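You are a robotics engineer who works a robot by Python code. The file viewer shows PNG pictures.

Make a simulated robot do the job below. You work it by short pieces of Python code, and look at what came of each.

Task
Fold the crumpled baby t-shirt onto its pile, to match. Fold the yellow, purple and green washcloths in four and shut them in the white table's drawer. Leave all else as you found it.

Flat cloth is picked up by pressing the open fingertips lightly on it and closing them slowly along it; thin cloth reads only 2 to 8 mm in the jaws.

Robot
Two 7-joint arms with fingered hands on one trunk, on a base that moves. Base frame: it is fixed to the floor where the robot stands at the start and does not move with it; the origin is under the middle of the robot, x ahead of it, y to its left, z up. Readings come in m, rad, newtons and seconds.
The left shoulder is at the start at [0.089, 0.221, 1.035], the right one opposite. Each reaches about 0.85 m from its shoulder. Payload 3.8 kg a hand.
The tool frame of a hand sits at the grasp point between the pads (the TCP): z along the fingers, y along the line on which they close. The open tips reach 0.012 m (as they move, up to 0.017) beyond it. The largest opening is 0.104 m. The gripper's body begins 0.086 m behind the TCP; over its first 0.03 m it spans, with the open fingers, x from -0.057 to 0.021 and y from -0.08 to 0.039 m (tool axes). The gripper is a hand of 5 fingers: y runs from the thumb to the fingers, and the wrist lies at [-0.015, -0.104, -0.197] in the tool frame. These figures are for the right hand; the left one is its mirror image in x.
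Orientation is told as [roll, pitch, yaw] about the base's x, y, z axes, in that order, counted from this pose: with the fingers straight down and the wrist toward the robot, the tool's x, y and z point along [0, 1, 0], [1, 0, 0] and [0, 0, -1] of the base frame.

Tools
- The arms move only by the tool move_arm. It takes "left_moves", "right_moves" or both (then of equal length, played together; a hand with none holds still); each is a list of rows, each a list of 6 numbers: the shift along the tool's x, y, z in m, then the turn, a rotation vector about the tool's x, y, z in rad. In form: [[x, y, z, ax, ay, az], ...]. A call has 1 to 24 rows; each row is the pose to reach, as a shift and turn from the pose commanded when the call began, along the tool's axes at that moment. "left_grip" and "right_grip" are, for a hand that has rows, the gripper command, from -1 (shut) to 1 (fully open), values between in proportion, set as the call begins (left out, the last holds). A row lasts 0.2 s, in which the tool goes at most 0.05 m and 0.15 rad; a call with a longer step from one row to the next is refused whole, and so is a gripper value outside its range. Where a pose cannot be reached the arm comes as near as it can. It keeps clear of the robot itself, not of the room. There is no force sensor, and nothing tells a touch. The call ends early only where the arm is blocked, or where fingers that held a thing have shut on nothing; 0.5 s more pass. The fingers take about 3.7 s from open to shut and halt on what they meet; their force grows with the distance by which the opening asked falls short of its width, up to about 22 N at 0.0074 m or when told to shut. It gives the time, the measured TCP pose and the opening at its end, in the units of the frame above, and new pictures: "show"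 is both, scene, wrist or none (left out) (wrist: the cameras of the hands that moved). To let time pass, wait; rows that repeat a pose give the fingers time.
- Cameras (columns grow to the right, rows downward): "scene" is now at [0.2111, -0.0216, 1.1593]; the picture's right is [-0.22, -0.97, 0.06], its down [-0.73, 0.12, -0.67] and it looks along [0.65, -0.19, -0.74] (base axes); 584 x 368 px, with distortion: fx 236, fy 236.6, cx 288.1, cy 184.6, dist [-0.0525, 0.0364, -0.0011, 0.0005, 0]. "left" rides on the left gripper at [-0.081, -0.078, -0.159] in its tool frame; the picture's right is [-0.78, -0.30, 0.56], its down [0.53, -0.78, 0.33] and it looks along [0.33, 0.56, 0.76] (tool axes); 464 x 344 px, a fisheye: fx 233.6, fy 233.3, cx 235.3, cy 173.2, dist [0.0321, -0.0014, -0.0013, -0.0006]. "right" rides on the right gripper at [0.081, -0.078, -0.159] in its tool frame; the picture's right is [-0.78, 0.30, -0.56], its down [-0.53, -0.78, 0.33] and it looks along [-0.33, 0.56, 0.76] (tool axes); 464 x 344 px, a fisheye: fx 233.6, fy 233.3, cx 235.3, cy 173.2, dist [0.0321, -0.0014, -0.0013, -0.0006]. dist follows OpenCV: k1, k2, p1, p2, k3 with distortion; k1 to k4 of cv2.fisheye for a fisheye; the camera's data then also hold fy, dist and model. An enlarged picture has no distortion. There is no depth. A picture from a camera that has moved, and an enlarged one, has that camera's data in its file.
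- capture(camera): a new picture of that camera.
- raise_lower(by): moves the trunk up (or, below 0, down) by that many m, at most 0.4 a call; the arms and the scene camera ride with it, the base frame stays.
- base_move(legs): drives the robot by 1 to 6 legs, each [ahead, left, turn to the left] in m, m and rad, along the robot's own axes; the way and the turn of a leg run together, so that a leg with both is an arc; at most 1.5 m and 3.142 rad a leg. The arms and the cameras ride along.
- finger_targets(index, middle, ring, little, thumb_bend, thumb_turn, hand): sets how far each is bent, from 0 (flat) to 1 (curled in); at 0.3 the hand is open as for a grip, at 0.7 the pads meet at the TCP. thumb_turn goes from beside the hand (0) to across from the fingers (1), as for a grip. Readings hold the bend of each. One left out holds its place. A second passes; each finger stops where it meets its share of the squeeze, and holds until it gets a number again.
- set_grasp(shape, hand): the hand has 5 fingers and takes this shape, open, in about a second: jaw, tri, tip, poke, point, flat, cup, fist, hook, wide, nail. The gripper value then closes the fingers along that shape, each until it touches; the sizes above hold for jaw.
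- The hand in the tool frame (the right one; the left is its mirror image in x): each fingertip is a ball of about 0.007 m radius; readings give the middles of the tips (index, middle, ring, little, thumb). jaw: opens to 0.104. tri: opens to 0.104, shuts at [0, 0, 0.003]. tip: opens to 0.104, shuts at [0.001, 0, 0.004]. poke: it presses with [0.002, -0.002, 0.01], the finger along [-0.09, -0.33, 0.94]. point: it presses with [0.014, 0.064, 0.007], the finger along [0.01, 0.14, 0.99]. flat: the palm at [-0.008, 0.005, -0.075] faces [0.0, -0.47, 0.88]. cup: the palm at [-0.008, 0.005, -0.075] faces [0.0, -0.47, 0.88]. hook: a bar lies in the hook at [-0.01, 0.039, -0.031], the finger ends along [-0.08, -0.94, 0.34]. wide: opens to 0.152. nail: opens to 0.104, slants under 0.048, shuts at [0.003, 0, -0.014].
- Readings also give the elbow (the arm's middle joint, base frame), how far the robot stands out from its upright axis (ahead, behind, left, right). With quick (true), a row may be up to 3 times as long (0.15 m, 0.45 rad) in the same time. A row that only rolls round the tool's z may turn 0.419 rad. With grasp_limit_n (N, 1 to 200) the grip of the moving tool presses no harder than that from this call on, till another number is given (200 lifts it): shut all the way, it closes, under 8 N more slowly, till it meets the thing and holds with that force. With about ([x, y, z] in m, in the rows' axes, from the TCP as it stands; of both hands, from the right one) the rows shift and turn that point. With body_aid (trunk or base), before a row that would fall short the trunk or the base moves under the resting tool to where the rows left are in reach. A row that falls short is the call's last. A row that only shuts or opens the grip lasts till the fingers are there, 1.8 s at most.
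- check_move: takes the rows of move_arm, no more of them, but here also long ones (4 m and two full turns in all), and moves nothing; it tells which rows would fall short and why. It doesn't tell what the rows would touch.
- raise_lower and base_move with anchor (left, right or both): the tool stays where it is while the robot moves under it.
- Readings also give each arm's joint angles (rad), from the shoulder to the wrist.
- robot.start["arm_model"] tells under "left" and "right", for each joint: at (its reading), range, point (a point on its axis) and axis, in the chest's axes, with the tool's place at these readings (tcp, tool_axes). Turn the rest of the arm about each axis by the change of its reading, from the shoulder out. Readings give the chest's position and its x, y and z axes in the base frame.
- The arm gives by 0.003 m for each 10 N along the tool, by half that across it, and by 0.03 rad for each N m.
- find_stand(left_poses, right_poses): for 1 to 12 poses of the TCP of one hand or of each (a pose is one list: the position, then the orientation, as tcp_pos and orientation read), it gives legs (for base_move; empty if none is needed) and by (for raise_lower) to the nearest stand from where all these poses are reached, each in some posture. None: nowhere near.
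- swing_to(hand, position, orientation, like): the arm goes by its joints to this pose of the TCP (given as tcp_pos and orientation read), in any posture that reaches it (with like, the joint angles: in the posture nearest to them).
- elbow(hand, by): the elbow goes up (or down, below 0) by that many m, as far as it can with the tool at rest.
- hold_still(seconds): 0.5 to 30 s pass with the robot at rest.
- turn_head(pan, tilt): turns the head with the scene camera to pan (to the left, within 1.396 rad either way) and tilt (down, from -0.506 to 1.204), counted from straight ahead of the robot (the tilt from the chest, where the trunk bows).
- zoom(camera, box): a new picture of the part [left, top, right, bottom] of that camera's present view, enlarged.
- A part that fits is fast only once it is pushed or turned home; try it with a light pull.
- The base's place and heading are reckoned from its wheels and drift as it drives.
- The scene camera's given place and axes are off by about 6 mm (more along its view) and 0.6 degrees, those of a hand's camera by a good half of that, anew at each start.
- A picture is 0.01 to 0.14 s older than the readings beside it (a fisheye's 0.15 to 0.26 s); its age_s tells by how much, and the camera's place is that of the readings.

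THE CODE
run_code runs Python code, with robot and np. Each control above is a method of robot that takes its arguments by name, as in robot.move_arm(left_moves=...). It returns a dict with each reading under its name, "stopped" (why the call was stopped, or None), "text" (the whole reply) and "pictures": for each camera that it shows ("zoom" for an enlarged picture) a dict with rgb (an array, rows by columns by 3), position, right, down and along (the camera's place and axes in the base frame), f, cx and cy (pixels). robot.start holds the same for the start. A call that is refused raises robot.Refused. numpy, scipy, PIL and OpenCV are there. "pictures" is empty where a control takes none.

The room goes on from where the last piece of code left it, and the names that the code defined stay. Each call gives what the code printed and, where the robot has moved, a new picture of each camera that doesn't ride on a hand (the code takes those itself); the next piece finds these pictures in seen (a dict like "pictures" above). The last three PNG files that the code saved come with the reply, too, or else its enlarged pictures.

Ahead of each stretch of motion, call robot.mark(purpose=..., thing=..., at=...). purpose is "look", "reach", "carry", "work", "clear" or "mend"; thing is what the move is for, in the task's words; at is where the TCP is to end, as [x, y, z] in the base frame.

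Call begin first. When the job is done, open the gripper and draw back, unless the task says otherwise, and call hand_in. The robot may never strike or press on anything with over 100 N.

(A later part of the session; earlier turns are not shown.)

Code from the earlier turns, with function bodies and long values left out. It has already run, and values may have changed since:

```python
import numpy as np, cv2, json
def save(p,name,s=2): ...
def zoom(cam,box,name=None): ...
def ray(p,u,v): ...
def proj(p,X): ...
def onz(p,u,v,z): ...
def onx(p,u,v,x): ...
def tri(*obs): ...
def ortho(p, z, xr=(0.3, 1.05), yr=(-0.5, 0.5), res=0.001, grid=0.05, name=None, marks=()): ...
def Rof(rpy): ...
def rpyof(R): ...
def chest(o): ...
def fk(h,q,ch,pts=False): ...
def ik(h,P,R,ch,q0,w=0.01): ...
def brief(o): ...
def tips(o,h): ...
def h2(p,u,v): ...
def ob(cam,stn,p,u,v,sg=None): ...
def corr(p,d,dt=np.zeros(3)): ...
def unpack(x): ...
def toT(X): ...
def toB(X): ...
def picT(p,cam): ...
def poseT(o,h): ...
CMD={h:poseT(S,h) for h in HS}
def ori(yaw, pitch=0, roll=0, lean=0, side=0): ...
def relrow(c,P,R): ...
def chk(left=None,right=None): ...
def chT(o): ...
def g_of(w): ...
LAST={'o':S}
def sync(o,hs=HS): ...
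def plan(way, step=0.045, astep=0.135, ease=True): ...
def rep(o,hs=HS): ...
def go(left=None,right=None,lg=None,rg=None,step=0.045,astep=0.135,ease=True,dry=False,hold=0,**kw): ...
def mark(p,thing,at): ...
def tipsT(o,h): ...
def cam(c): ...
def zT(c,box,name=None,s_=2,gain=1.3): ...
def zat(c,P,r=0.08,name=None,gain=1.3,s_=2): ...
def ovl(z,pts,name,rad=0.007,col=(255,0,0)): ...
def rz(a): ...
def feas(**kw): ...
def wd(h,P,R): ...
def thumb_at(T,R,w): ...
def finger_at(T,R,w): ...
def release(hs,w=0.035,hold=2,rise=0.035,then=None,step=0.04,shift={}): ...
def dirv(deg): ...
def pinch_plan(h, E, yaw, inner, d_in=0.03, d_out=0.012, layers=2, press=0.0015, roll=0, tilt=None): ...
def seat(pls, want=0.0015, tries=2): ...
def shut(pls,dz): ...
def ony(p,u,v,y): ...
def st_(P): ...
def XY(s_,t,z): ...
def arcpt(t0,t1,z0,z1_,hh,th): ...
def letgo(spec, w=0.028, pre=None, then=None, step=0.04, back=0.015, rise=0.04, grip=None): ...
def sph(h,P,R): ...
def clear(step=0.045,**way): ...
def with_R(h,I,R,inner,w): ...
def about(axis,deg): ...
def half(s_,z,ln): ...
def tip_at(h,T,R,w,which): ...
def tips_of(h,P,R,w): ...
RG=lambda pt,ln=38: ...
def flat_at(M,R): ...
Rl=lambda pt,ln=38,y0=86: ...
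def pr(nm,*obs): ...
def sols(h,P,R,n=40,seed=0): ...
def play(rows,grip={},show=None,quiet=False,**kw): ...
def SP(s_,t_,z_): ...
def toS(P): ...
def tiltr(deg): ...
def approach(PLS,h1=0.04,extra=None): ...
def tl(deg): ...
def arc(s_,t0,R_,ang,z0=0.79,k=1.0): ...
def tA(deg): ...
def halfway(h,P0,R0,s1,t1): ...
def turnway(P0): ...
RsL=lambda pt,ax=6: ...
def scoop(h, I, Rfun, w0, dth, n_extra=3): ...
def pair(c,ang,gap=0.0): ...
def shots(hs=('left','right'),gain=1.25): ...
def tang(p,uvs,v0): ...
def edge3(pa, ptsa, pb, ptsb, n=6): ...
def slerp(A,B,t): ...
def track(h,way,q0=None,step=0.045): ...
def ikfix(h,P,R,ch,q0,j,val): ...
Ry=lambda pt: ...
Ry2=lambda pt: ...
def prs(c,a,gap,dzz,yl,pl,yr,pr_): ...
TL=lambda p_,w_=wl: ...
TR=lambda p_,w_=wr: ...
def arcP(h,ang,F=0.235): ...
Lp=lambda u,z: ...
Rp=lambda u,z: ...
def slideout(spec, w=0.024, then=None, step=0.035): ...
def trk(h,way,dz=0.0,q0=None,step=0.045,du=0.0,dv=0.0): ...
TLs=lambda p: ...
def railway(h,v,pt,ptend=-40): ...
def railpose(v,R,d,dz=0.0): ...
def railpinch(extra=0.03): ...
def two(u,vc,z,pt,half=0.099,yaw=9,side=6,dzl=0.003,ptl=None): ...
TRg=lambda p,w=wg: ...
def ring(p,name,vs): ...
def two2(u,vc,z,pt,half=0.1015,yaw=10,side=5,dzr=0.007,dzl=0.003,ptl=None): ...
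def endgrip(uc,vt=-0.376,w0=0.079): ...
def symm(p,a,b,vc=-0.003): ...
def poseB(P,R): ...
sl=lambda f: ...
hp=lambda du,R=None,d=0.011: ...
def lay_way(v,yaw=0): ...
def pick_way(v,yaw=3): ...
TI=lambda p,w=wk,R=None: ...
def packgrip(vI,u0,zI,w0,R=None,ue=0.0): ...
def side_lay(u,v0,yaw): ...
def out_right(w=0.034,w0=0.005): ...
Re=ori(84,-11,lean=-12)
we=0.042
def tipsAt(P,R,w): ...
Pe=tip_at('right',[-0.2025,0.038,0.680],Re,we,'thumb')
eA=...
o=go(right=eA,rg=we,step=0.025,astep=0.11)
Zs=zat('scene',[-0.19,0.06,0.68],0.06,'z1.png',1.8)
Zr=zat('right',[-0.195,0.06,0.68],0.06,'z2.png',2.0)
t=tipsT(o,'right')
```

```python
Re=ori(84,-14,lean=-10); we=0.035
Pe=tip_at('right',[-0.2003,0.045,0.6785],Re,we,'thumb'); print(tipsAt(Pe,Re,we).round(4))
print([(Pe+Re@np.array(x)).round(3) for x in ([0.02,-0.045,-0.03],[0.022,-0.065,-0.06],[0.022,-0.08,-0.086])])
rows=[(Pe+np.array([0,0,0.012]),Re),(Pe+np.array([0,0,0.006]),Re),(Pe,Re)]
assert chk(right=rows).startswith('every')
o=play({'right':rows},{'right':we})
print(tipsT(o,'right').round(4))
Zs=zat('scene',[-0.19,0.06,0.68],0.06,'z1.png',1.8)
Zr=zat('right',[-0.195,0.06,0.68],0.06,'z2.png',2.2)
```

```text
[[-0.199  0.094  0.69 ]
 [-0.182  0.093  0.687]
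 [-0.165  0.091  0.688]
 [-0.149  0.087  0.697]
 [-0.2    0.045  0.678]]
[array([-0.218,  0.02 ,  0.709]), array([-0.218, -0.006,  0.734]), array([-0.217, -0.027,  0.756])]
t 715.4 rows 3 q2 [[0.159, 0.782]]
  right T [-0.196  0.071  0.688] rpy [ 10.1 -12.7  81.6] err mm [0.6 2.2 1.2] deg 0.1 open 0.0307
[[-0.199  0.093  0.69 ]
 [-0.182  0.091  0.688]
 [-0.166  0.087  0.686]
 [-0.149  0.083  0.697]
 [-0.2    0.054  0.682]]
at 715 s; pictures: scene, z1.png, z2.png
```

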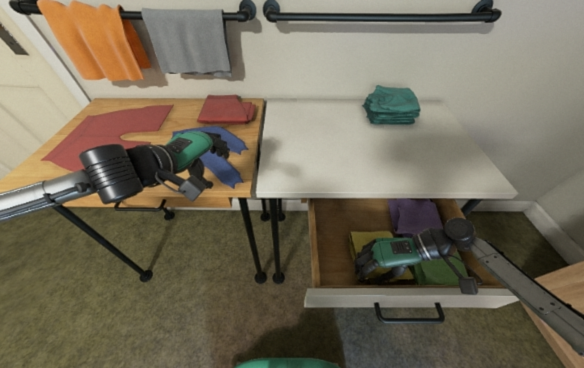

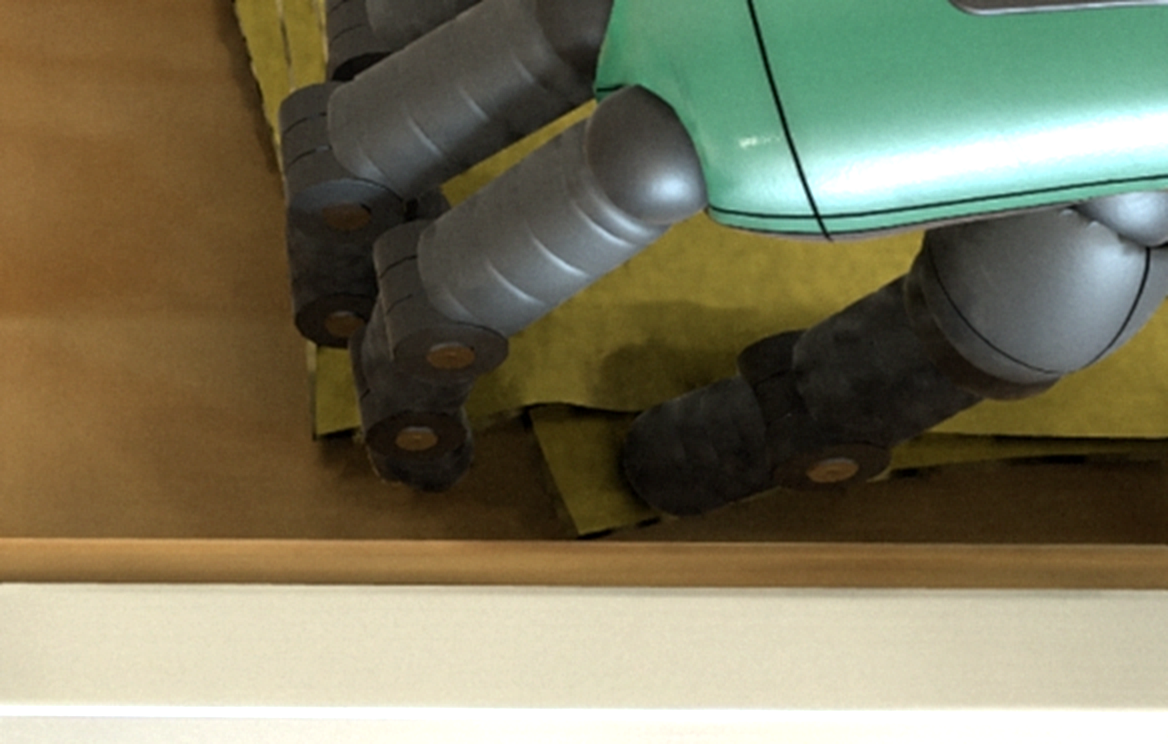

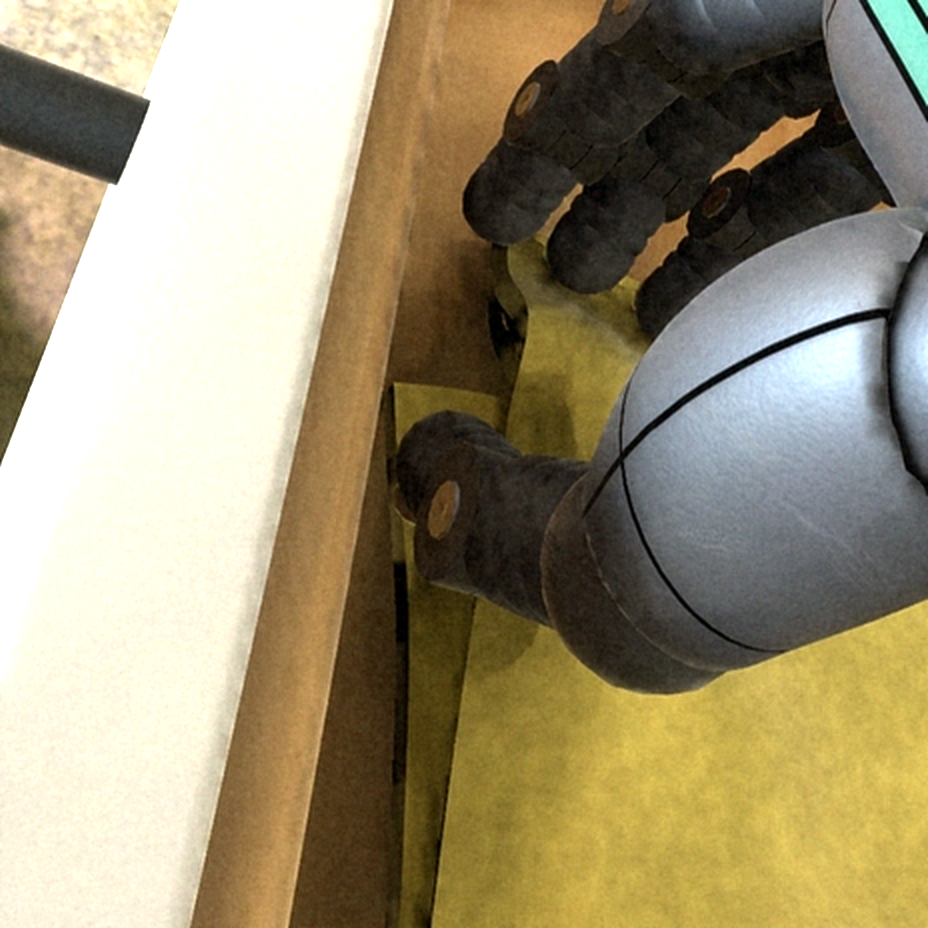

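```python
y_=Re[:,1]; Q=Pe+np.array([-0.001,0,-0.0015])
Re2=ori(84,-16,lean=-10)
rows=[(Q+np.array([0.0003,0.003,-0.0003]),Re2),(Q+np.array([0.0006,0.006,-0.0003]),Re2),(Q+np.array([0.0009,0.009,-0.0003]),Re2),(Q+np.array([0.001,0.010,-0.0003]),Re2)]
o=play({'right':rows},{'right':0.013})
print(tipsT(o,'right').round(4))
Zs=zat('scene',[-0.19,0.06,0.68],0.06,'z1.png',1.8)
Zr=zat('right',[-0.195,0.06,0.68],0.06,'z2.png',2.2)
```

```text
t 716.8 rows 4 q2 [[0.152, 0.763]]
  right T [-0.195  0.08   0.687] rpy [  9.9 -14.7  81.2] err mm [1.  1.8 2.1] deg 0.4 open 0.0106
[[-0.201  0.091  0.688]
 [-0.183  0.091  0.685]
 [-0.167  0.087  0.685]
 [-0.15   0.085  0.695]
 [-0.197  0.08   0.689]]
at 717 s; pictures: scene, z1.png, z2.png
```

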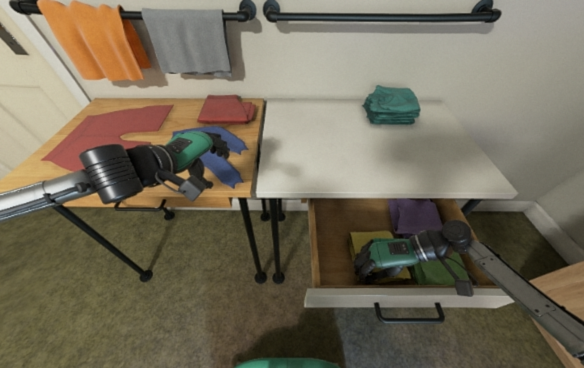

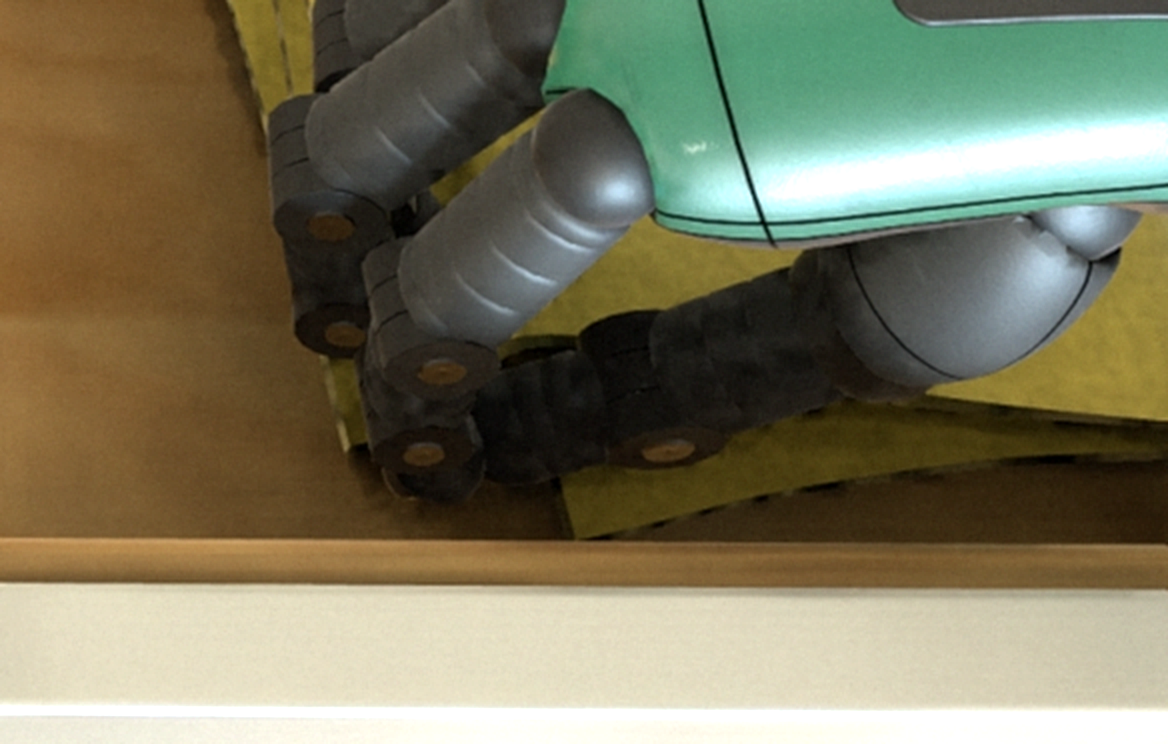

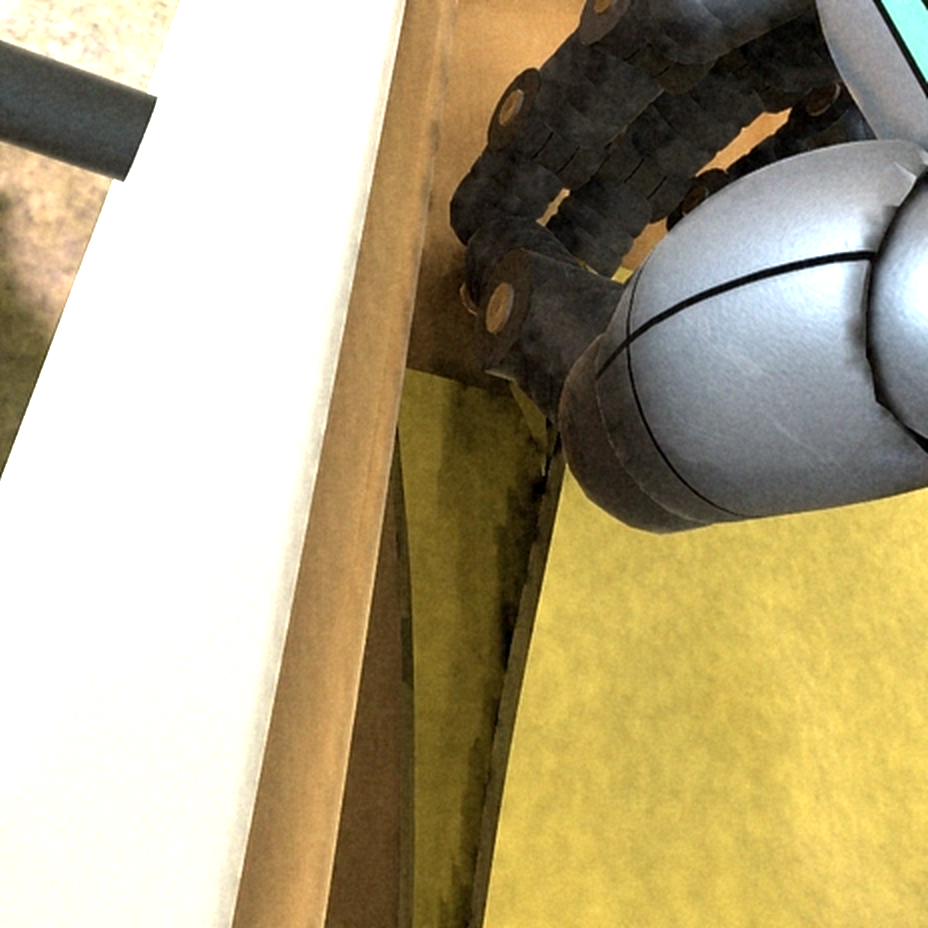

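```python
P0,R0=CMD['right']; M0=P0+R0@np.array([-0.011,0.0115,0.004]); print(M0.round(4))
rows=[]
for i,f in enumerate((0.25,0.5,0.75,1.0,1.0)):
    R_=ori(86,-16+8*f,lean=-10-3*f); w_=0.008+0.025*f
    M=M0+np.array([-0.009,-0.010,0.0005])*min(1,(i+1)/5)
    rows.append((M-R_@np.array([-0.011,w_/2+0.0075,0.004]),R_))
Pf,Rf=rows[-1]; print(tipsAt(Pf,Rf,0.033).round(4)); print([(Pf+Rf@np.array(x)).round(3) for x in ([0.012,-0.045,-0.03],[0.018,-0.065,-0.06],[0.022,-0.08,-0.086],[0.02,0.04,-0.04])])
assert chk(right=rows).startswith('every')
o=play({'right':rows},{'right':0.033})
print(tipsT(o,'right').round(4))
Zs=zat('scene',[-0.19,0.06,0.68],0.06,'z1.png',1.8)
Zr=zat('right',[-0.195,0.06,0.68],0.06,'z2.png',2.2)
```

```text
[-0.184  0.089  0.682]
[[-0.21   0.081  0.687]
 [-0.193  0.08   0.683]
 [-0.176  0.079  0.683]
 [-0.159  0.077  0.691]
 [-0.209  0.033  0.68 ]]
[array([-0.215,  0.008,  0.713]), array([-0.217, -0.015,  0.741]), array([-0.217, -0.034,  0.765]), array([-0.213,  0.091,  0.734])]
t 718.4 rows 5 q2 [[0.208, 0.812]]
  right T [-0.206  0.059  0.688] rpy [12.7 -7.1 84.4] err mm [0.  3.  1.9] deg 0.4 open 0.0302
[[-0.211  0.078  0.689]
 [-0.193  0.083  0.686]
 [-0.178  0.08   0.684]
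 [-0.159  0.076  0.693]
 [-0.208  0.045  0.685]]
at 719 s; pictures: scene, z1.png, z2.png
```

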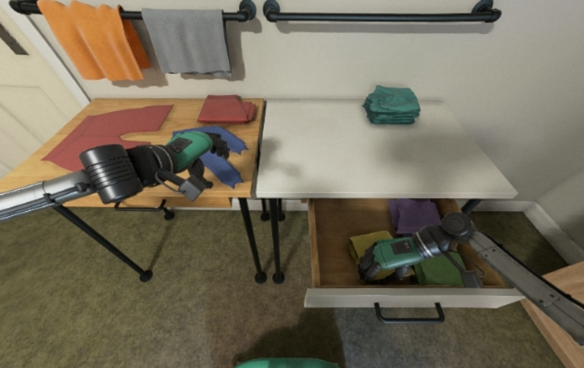

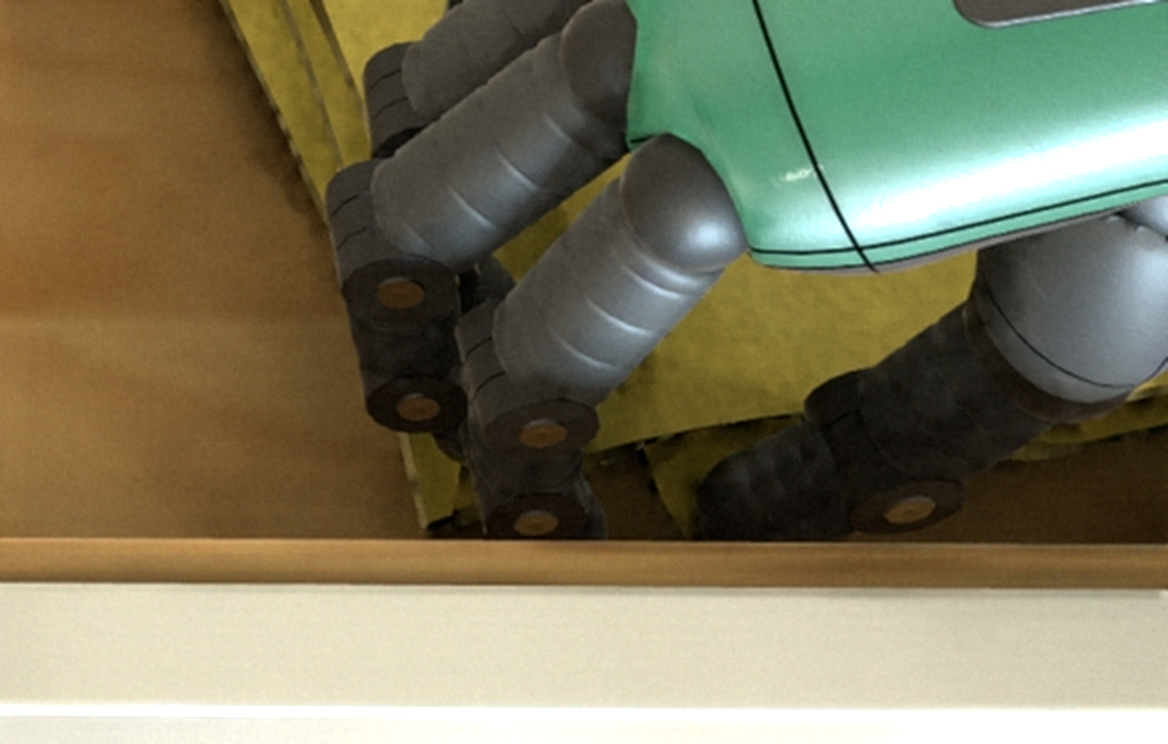

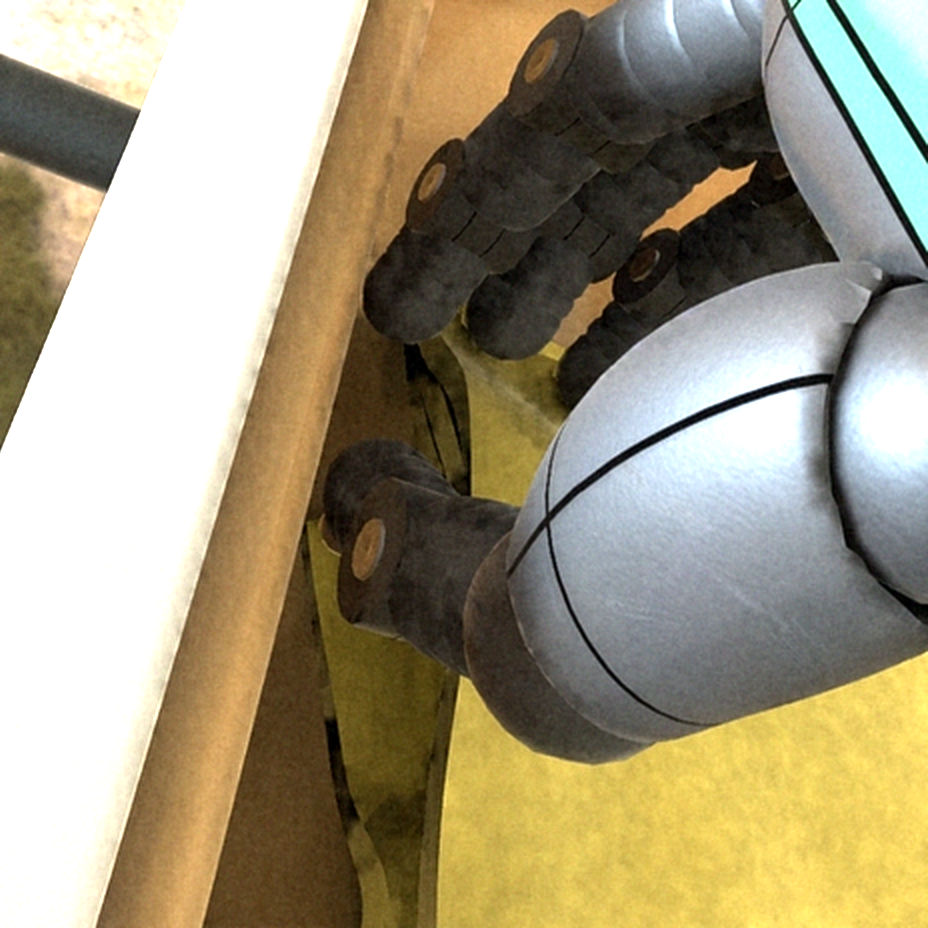

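```python
for nm,(x,y,z_) in dict(bc=(308,521,0.674),be1=(328,700,0.674),be2=(352,830,0.674),te1=(468,440,0.69),te2=(452,720,0.69),te3=(438,900,0.69),wall=(300,520,0.74)).items(): print(nm,onz(Zr,x,y,z_).round(4))
print(onz(Zs,640,445,0.674).round(4),onz(Zs,695,535,0.674).round(4),onz(Zs,424,530,0.679).round(4),onz(Zs,700,428,0.69).round(4))
print(o['right_bend'])
Z1=zat('scene',[-0.14,0.03,0.68],0.11,'z1.png',1.5)
Z2=zat('right',[-0.18,0.0,0.68],0.09,'z2.png',2.0)
```

```text
bc [-0.213  0.043  0.674]
be1 [-0.205  0.021  0.674]
be2 [-0.199  0.007  0.674]
te1 [-0.198  0.054  0.69 ]
te2 [-0.194  0.018  0.69 ]
te3 [-0.193 -0.001  0.69 ]
wall [-0.23   0.013  0.74 ]
[-0.197  0.054  0.674] [-0.21   0.049  0.674] [-0.211  0.09   0.679] [-0.2   0.05  0.69]
[0.62, 0.57, 0.58, 0.6, 0.61, 1.0]
at 719 s; pictures: z1.png, z2.png
```

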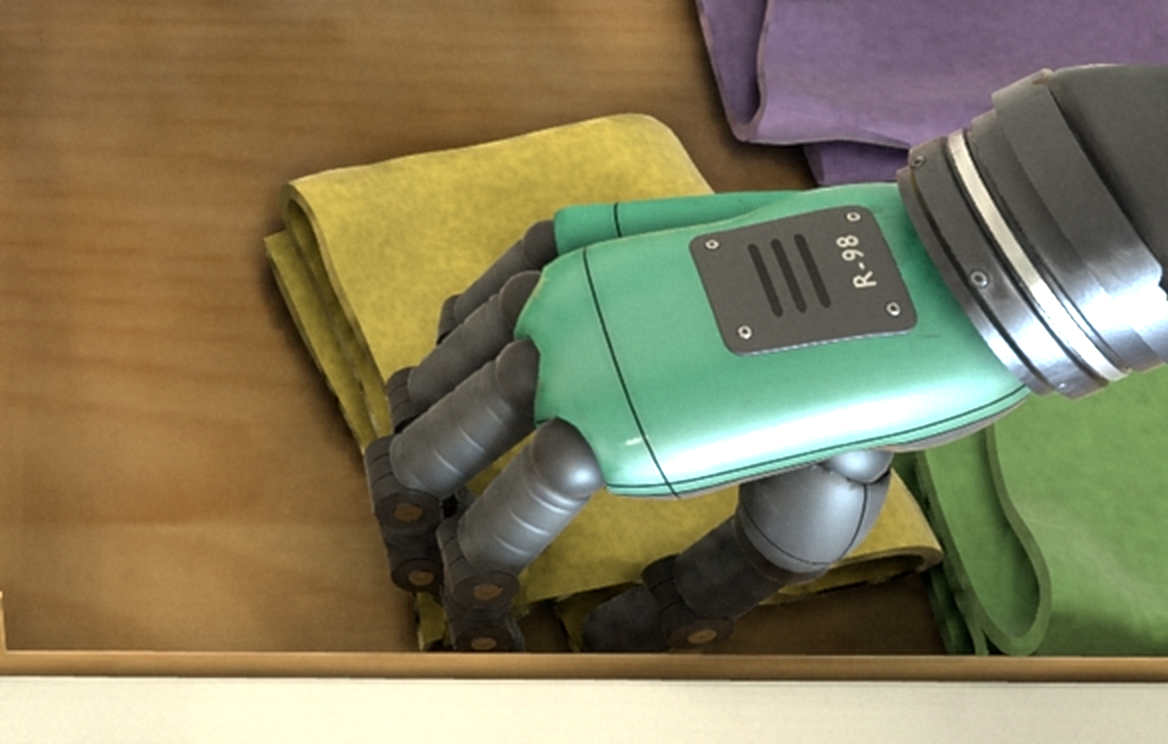

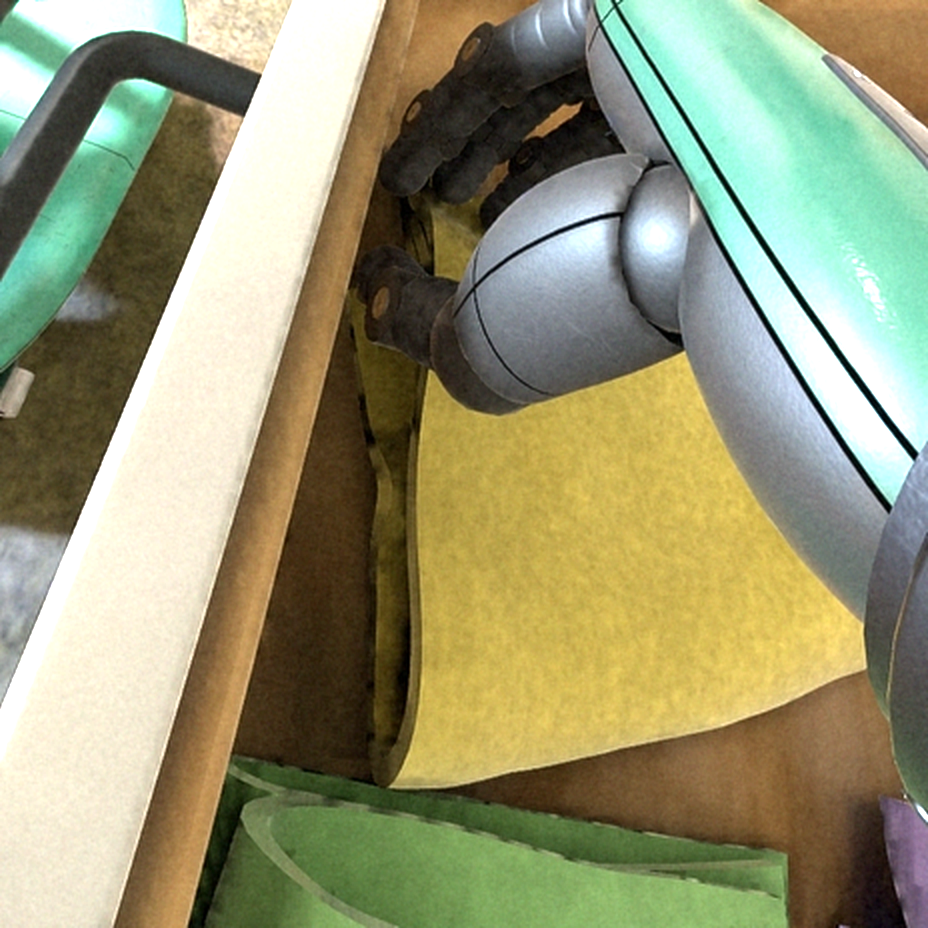

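```python
Re=ori(86,-1.5,lean=-8); we=0.060
Pe=tip_at('right',[-0.2062,0.032,0.6785],Re,we,'thumb'); print(tipsAt(Pe,Re,we).round(4))
print([(Pe+Re@np.array(x)).round(3) for x in ([0.012,-0.05,-0.03],[0.018,-0.068,-0.06],[0.022,-0.08,-0.086],[0.02,0.05,-0.04])])
P0,R0=CMD['right']
rows=[(P0+np.array([0.001,0.001,0.010]),R0),(Pe+np.array([0.001,-0.004,0.018]),ori(86,-4,lean=-10)),(Pe+np.array([0,-0.001,0.017]),Re),(Pe+np.array([0,0,0.014]),Re),(Pe+np.array([0,0,0.011]),Re)]
assert chk(right=rows).startswith('every')
o=play({'right':rows},{'right':we})
print(tipsT(o,'right').round(4))
Zs=zat('scene',[-0.19,0.06,0.68],0.06,'z1.png',1.8)
Zr=zat('right',[-0.195,0.06,0.68],0.06,'z2.png',2.2)
```

```text
[[-0.207  0.107  0.68 ]
 [-0.19   0.106  0.677]
 [-0.173  0.106  0.679]
 [-0.156  0.105  0.689]
 [-0.206  0.032  0.678]]
[array([-0.214,  0.02 ,  0.713]), array([-0.218,  0.001,  0.743]), array([-0.219, -0.011,  0.769]), array([-0.214,  0.12 ,  0.725])]
t 720.3 rows 5 q2 [[0.208, 0.836]]
  right T [-0.203  0.071  0.693] rpy [ 8.  -1.1 85.7] err mm [0.2 1.7 0.3] deg 0.2 open 0.0601
[[-0.206  0.108  0.691]
 [-0.19   0.107  0.688]
 [-0.172  0.107  0.69 ]
 [-0.156  0.107  0.701]
 [-0.206  0.033  0.69 ]]
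at 720 s; pictures: scene, z1.png, z2.png
```

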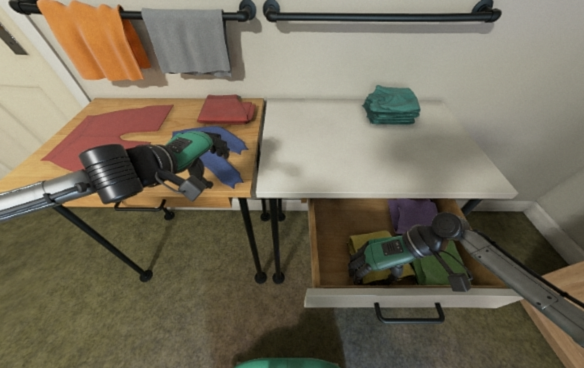

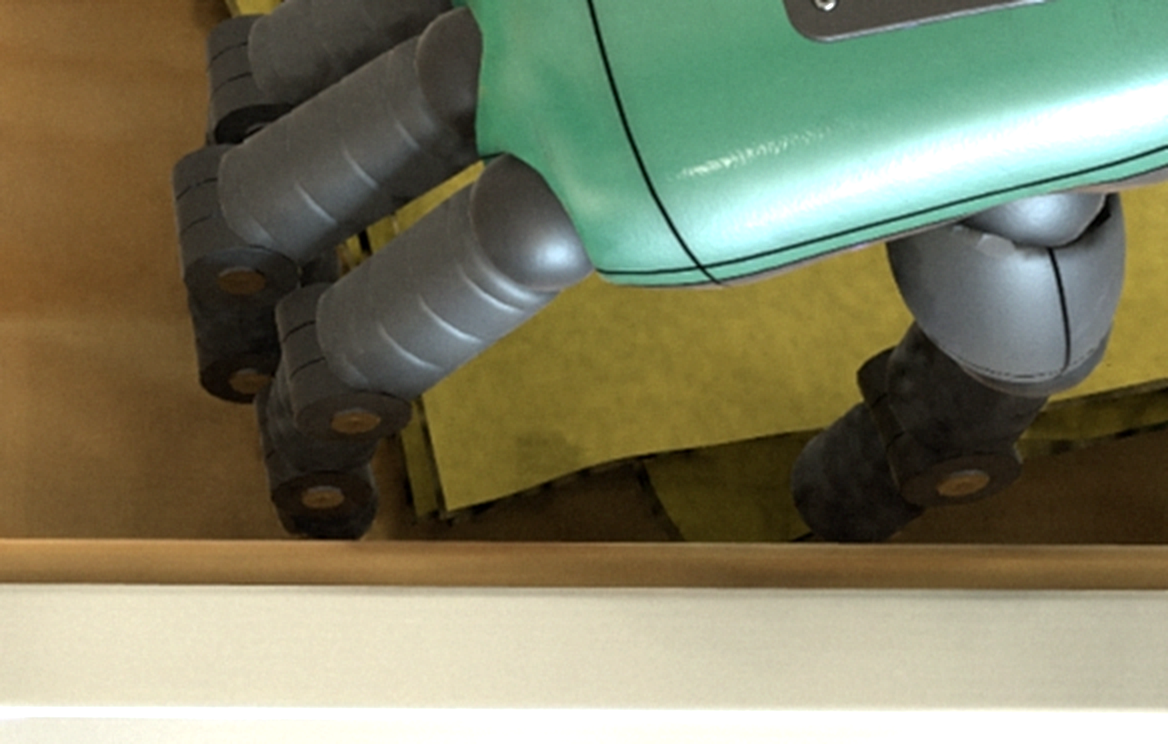

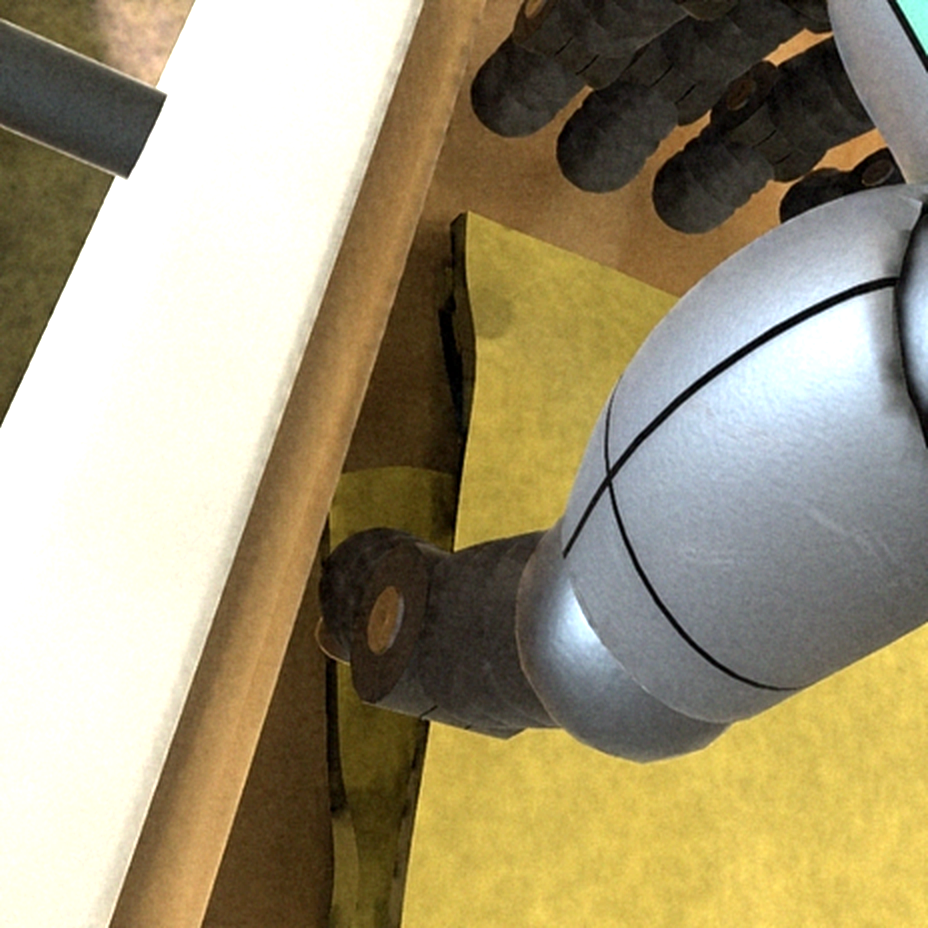

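```python
for nm,(x,y,z_) in dict(bc=(335,477,0.674),be1=(330,600,0.674),tc=(467,212,0.682),tl=(670,293,0.682),te=(457,520,0.688)).items(): print(nm,onz(Zr,x,y,z_).round(4))
Re=ori(86,-2.8,lean=-8); we=0.055
Pe=tip_at('right',[-0.2060,0.035,0.6775],Re,we,'thumb'); print(tipsAt(Pe,Re,we).round(4))
rows=[(Pe+np.array([0,0,0.007]),Re),(Pe+np.array([0,0,0.002]),Re),(Pe,Re)]
o=play({'right':rows},{'right':we})
print(tipsT(o,'right').round(4),o['right_bend'])
Zr=zat('right',[-0.195,0.06,0.68],0.06,'z2.png',2.2)
```

```text
bc [-0.211  0.048  0.674]
be1 [-0.207  0.032  0.674]
tc [-0.205  0.089  0.682]
tl [-0.169  0.091  0.682]
te [-0.198  0.044  0.688]
[[-0.207  0.105  0.68 ]
 [-0.19   0.104  0.678]
 [-0.173  0.104  0.679]
 [-0.156  0.103  0.689]
 [-0.206  0.035  0.677]]
t 721.3 rows 3 q2 [[0.206, 0.817]]
  right T [-0.202  0.072  0.683] rpy [ 8.  -2.1 85.7] err mm [0.5 2.6 1.3] deg 0.1 open 0.054
[[-0.206  0.107  0.68 ]
 [-0.189  0.107  0.679]
 [-0.172  0.105  0.68 ]
 [-0.157  0.105  0.691]
 [-0.206  0.039  0.679]] [0.49, 0.49, 0.49, 0.49, 0.5, 1.0]
at 721 s; pictures: scene, z2.png
```

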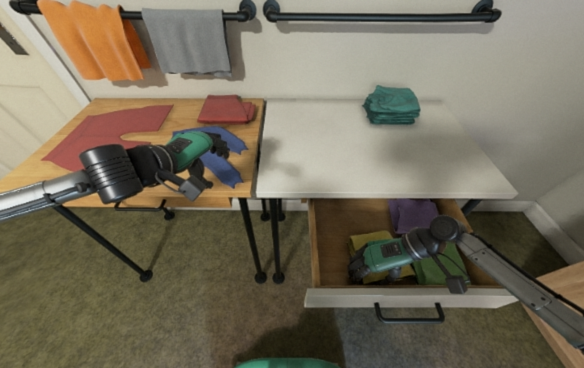

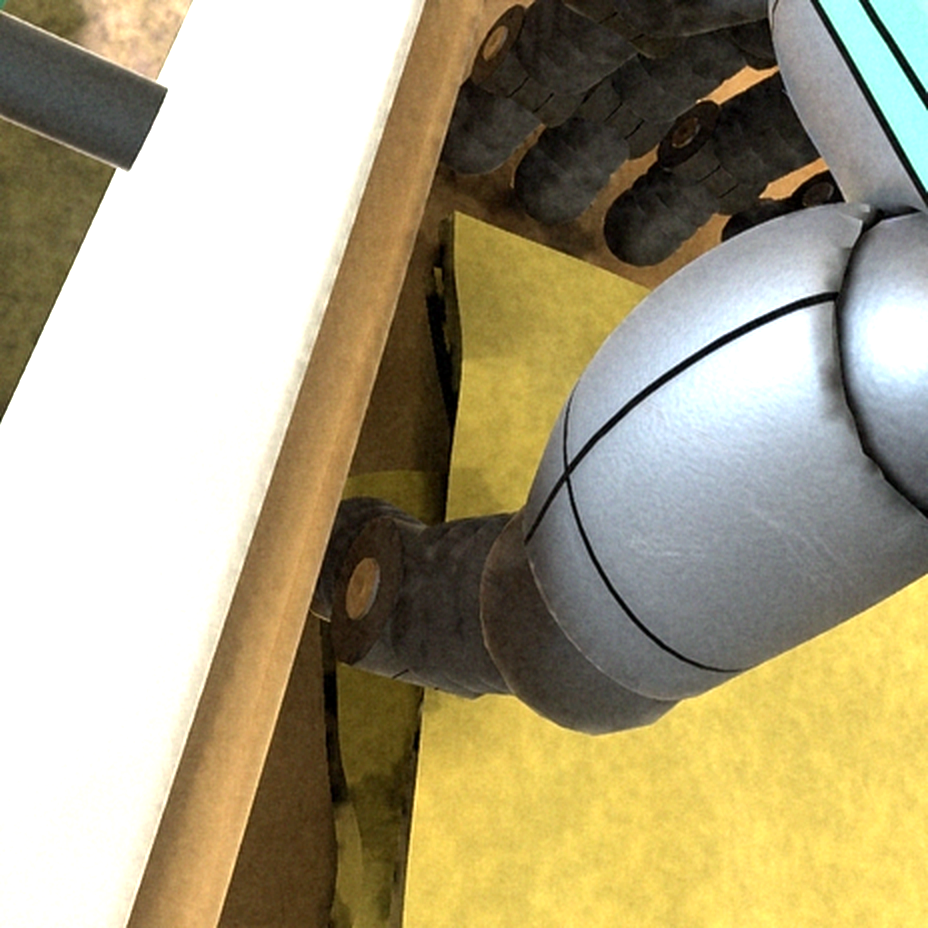

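```python
o=robot.finger_targets(thumb_bend=0.72,hand='right'); LAST['o']=o
rep(o,('right',)); print(tipsT(o,'right').round(4),o['right_bend'])
Zs=zat('scene',[-0.19,0.06,0.68],0.06,'z1.png',1.8)
Zr=zat('right',[-0.195,0.06,0.68],0.06,'z2.png',2.2)
Z1=zat('scene',[-0.14,0.03,0.68],0.11,'z3.png',1.5)
```

```text
right T [-0.203  0.071  0.682] rpy [ 8.1 -2.1 85.7] err mm [0.4 1.7 0.3] deg 0.2 open 0.0251
[[-0.206  0.106  0.679]
 [-0.189  0.106  0.678]
 [-0.172  0.104  0.679]
 [-0.157  0.104  0.69 ]
 [-0.208  0.066  0.681]] [0.49, 0.49, 0.49, 0.49, 0.72, 1.0]
at 722 s; pictures: scene, z1.png, z2.png, z3.png
```

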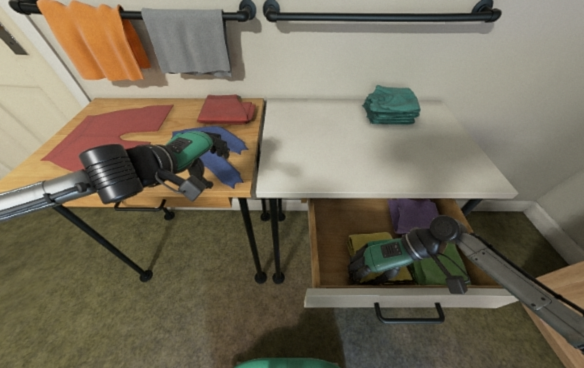

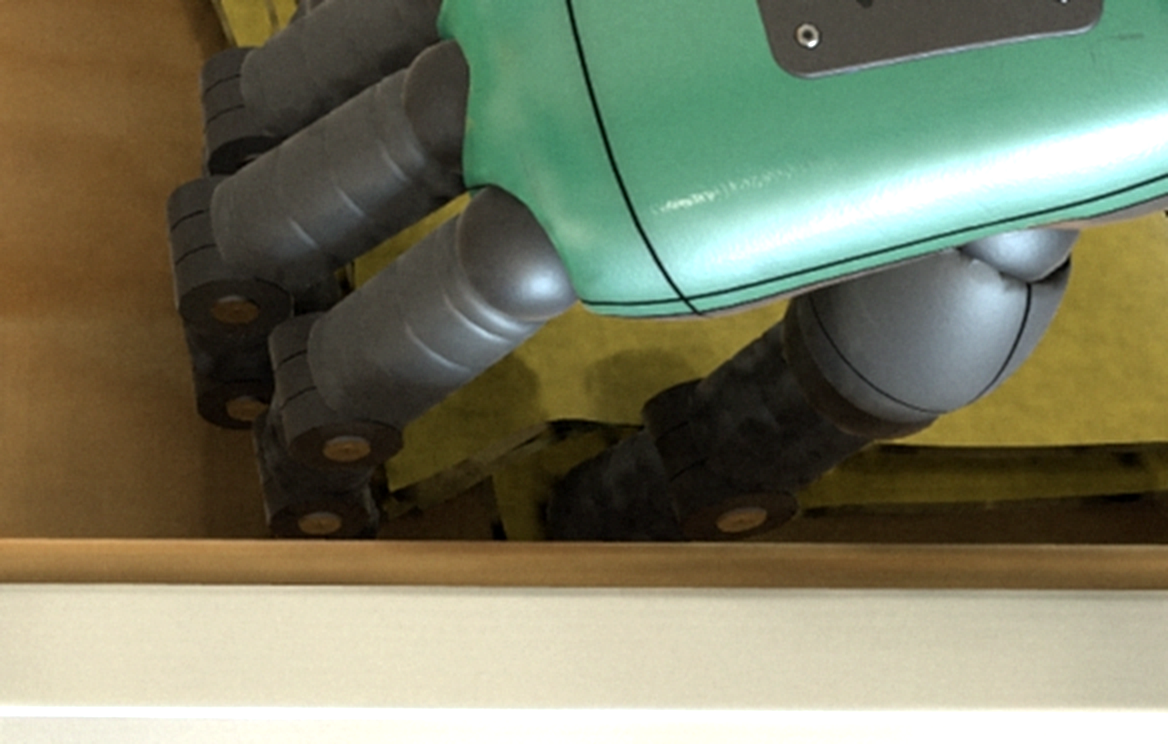

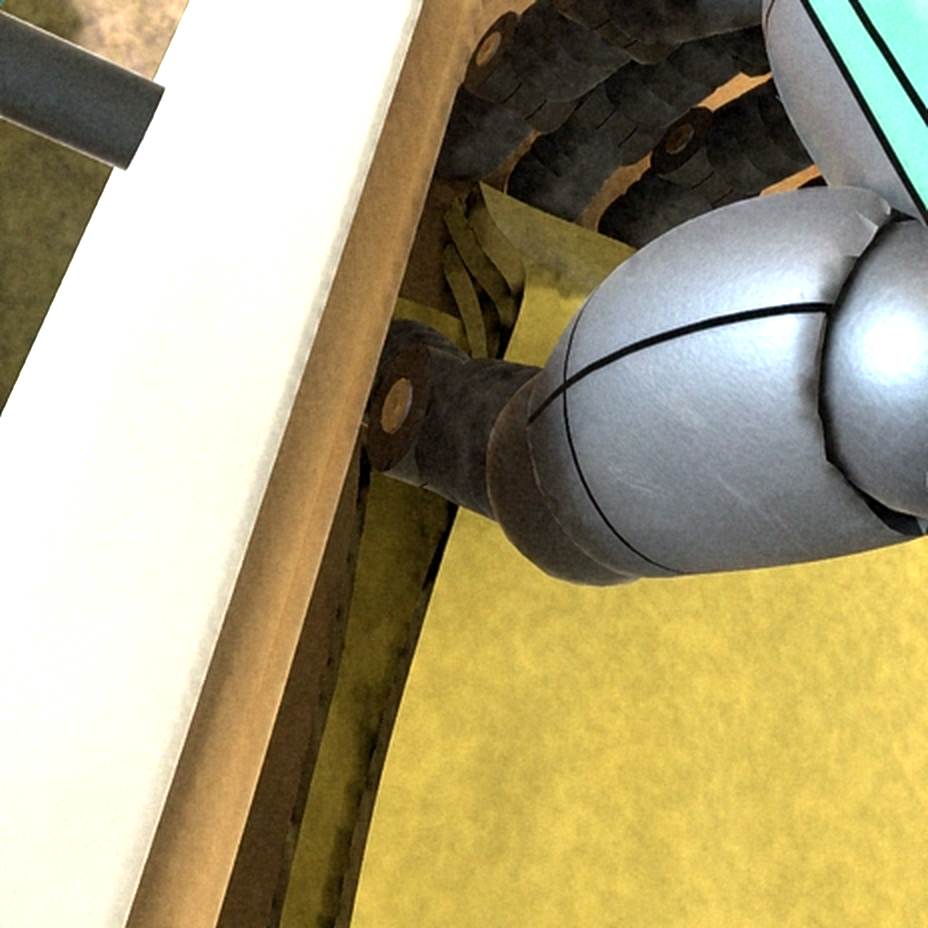

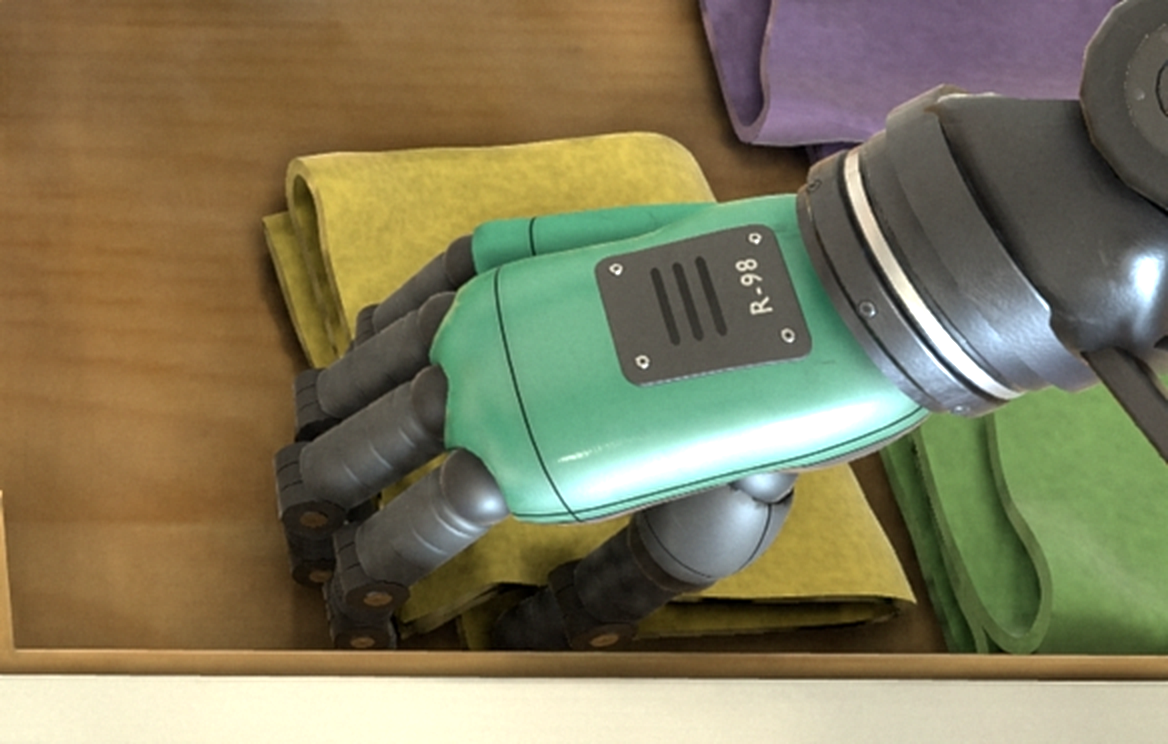

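```python
P0,R0=CMD['right']
uA=[(P0+np.array([0.001,0,0.02]),R0),(np.array([-0.195,0.045,0.755]),ori(72,-8,lean=-4)),(np.array([-0.205,0.0,0.812]),ori(50,-18))]
assert feas(right=uA); print(trk('right',uA)[::2].round(2))
mark('clear','yellow washcloth',uA[-1][0])
o=go(right=uA,step=0.03)
Zs=zat('scene',[-0.14,0.03,0.68],0.11,'z1.png',1.5)
Zr=zat('right',[-0.16,0.05,0.68],0.10,'z2.png',1.8)
shots(('right',),1.4)
```

```text
[[ 0.2   0.85 -0.42  1.78  1.48 -1.27 -1.17  0.    0.  ]
 [-0.06  0.97 -0.15  1.96  1.57 -1.1  -1.04  0.    0.  ]
 [-0.4   0.9   0.24  2.11  1.59 -0.99 -0.99  0.    0.  ]
 [-0.57  0.75  0.44  2.2   1.59 -0.94 -0.98  0.    0.  ]]
t 724.1 rows 7 q2 [[-0.656, 0.876]]
  right T [-0.205  0.002  0.813] rpy [  0.  -18.2  50.2] err mm [0.4 2.5 0.8] deg 0.3 open 0.0245
at 724 s; pictures: scene, z1.png, z2.png, right.png
```

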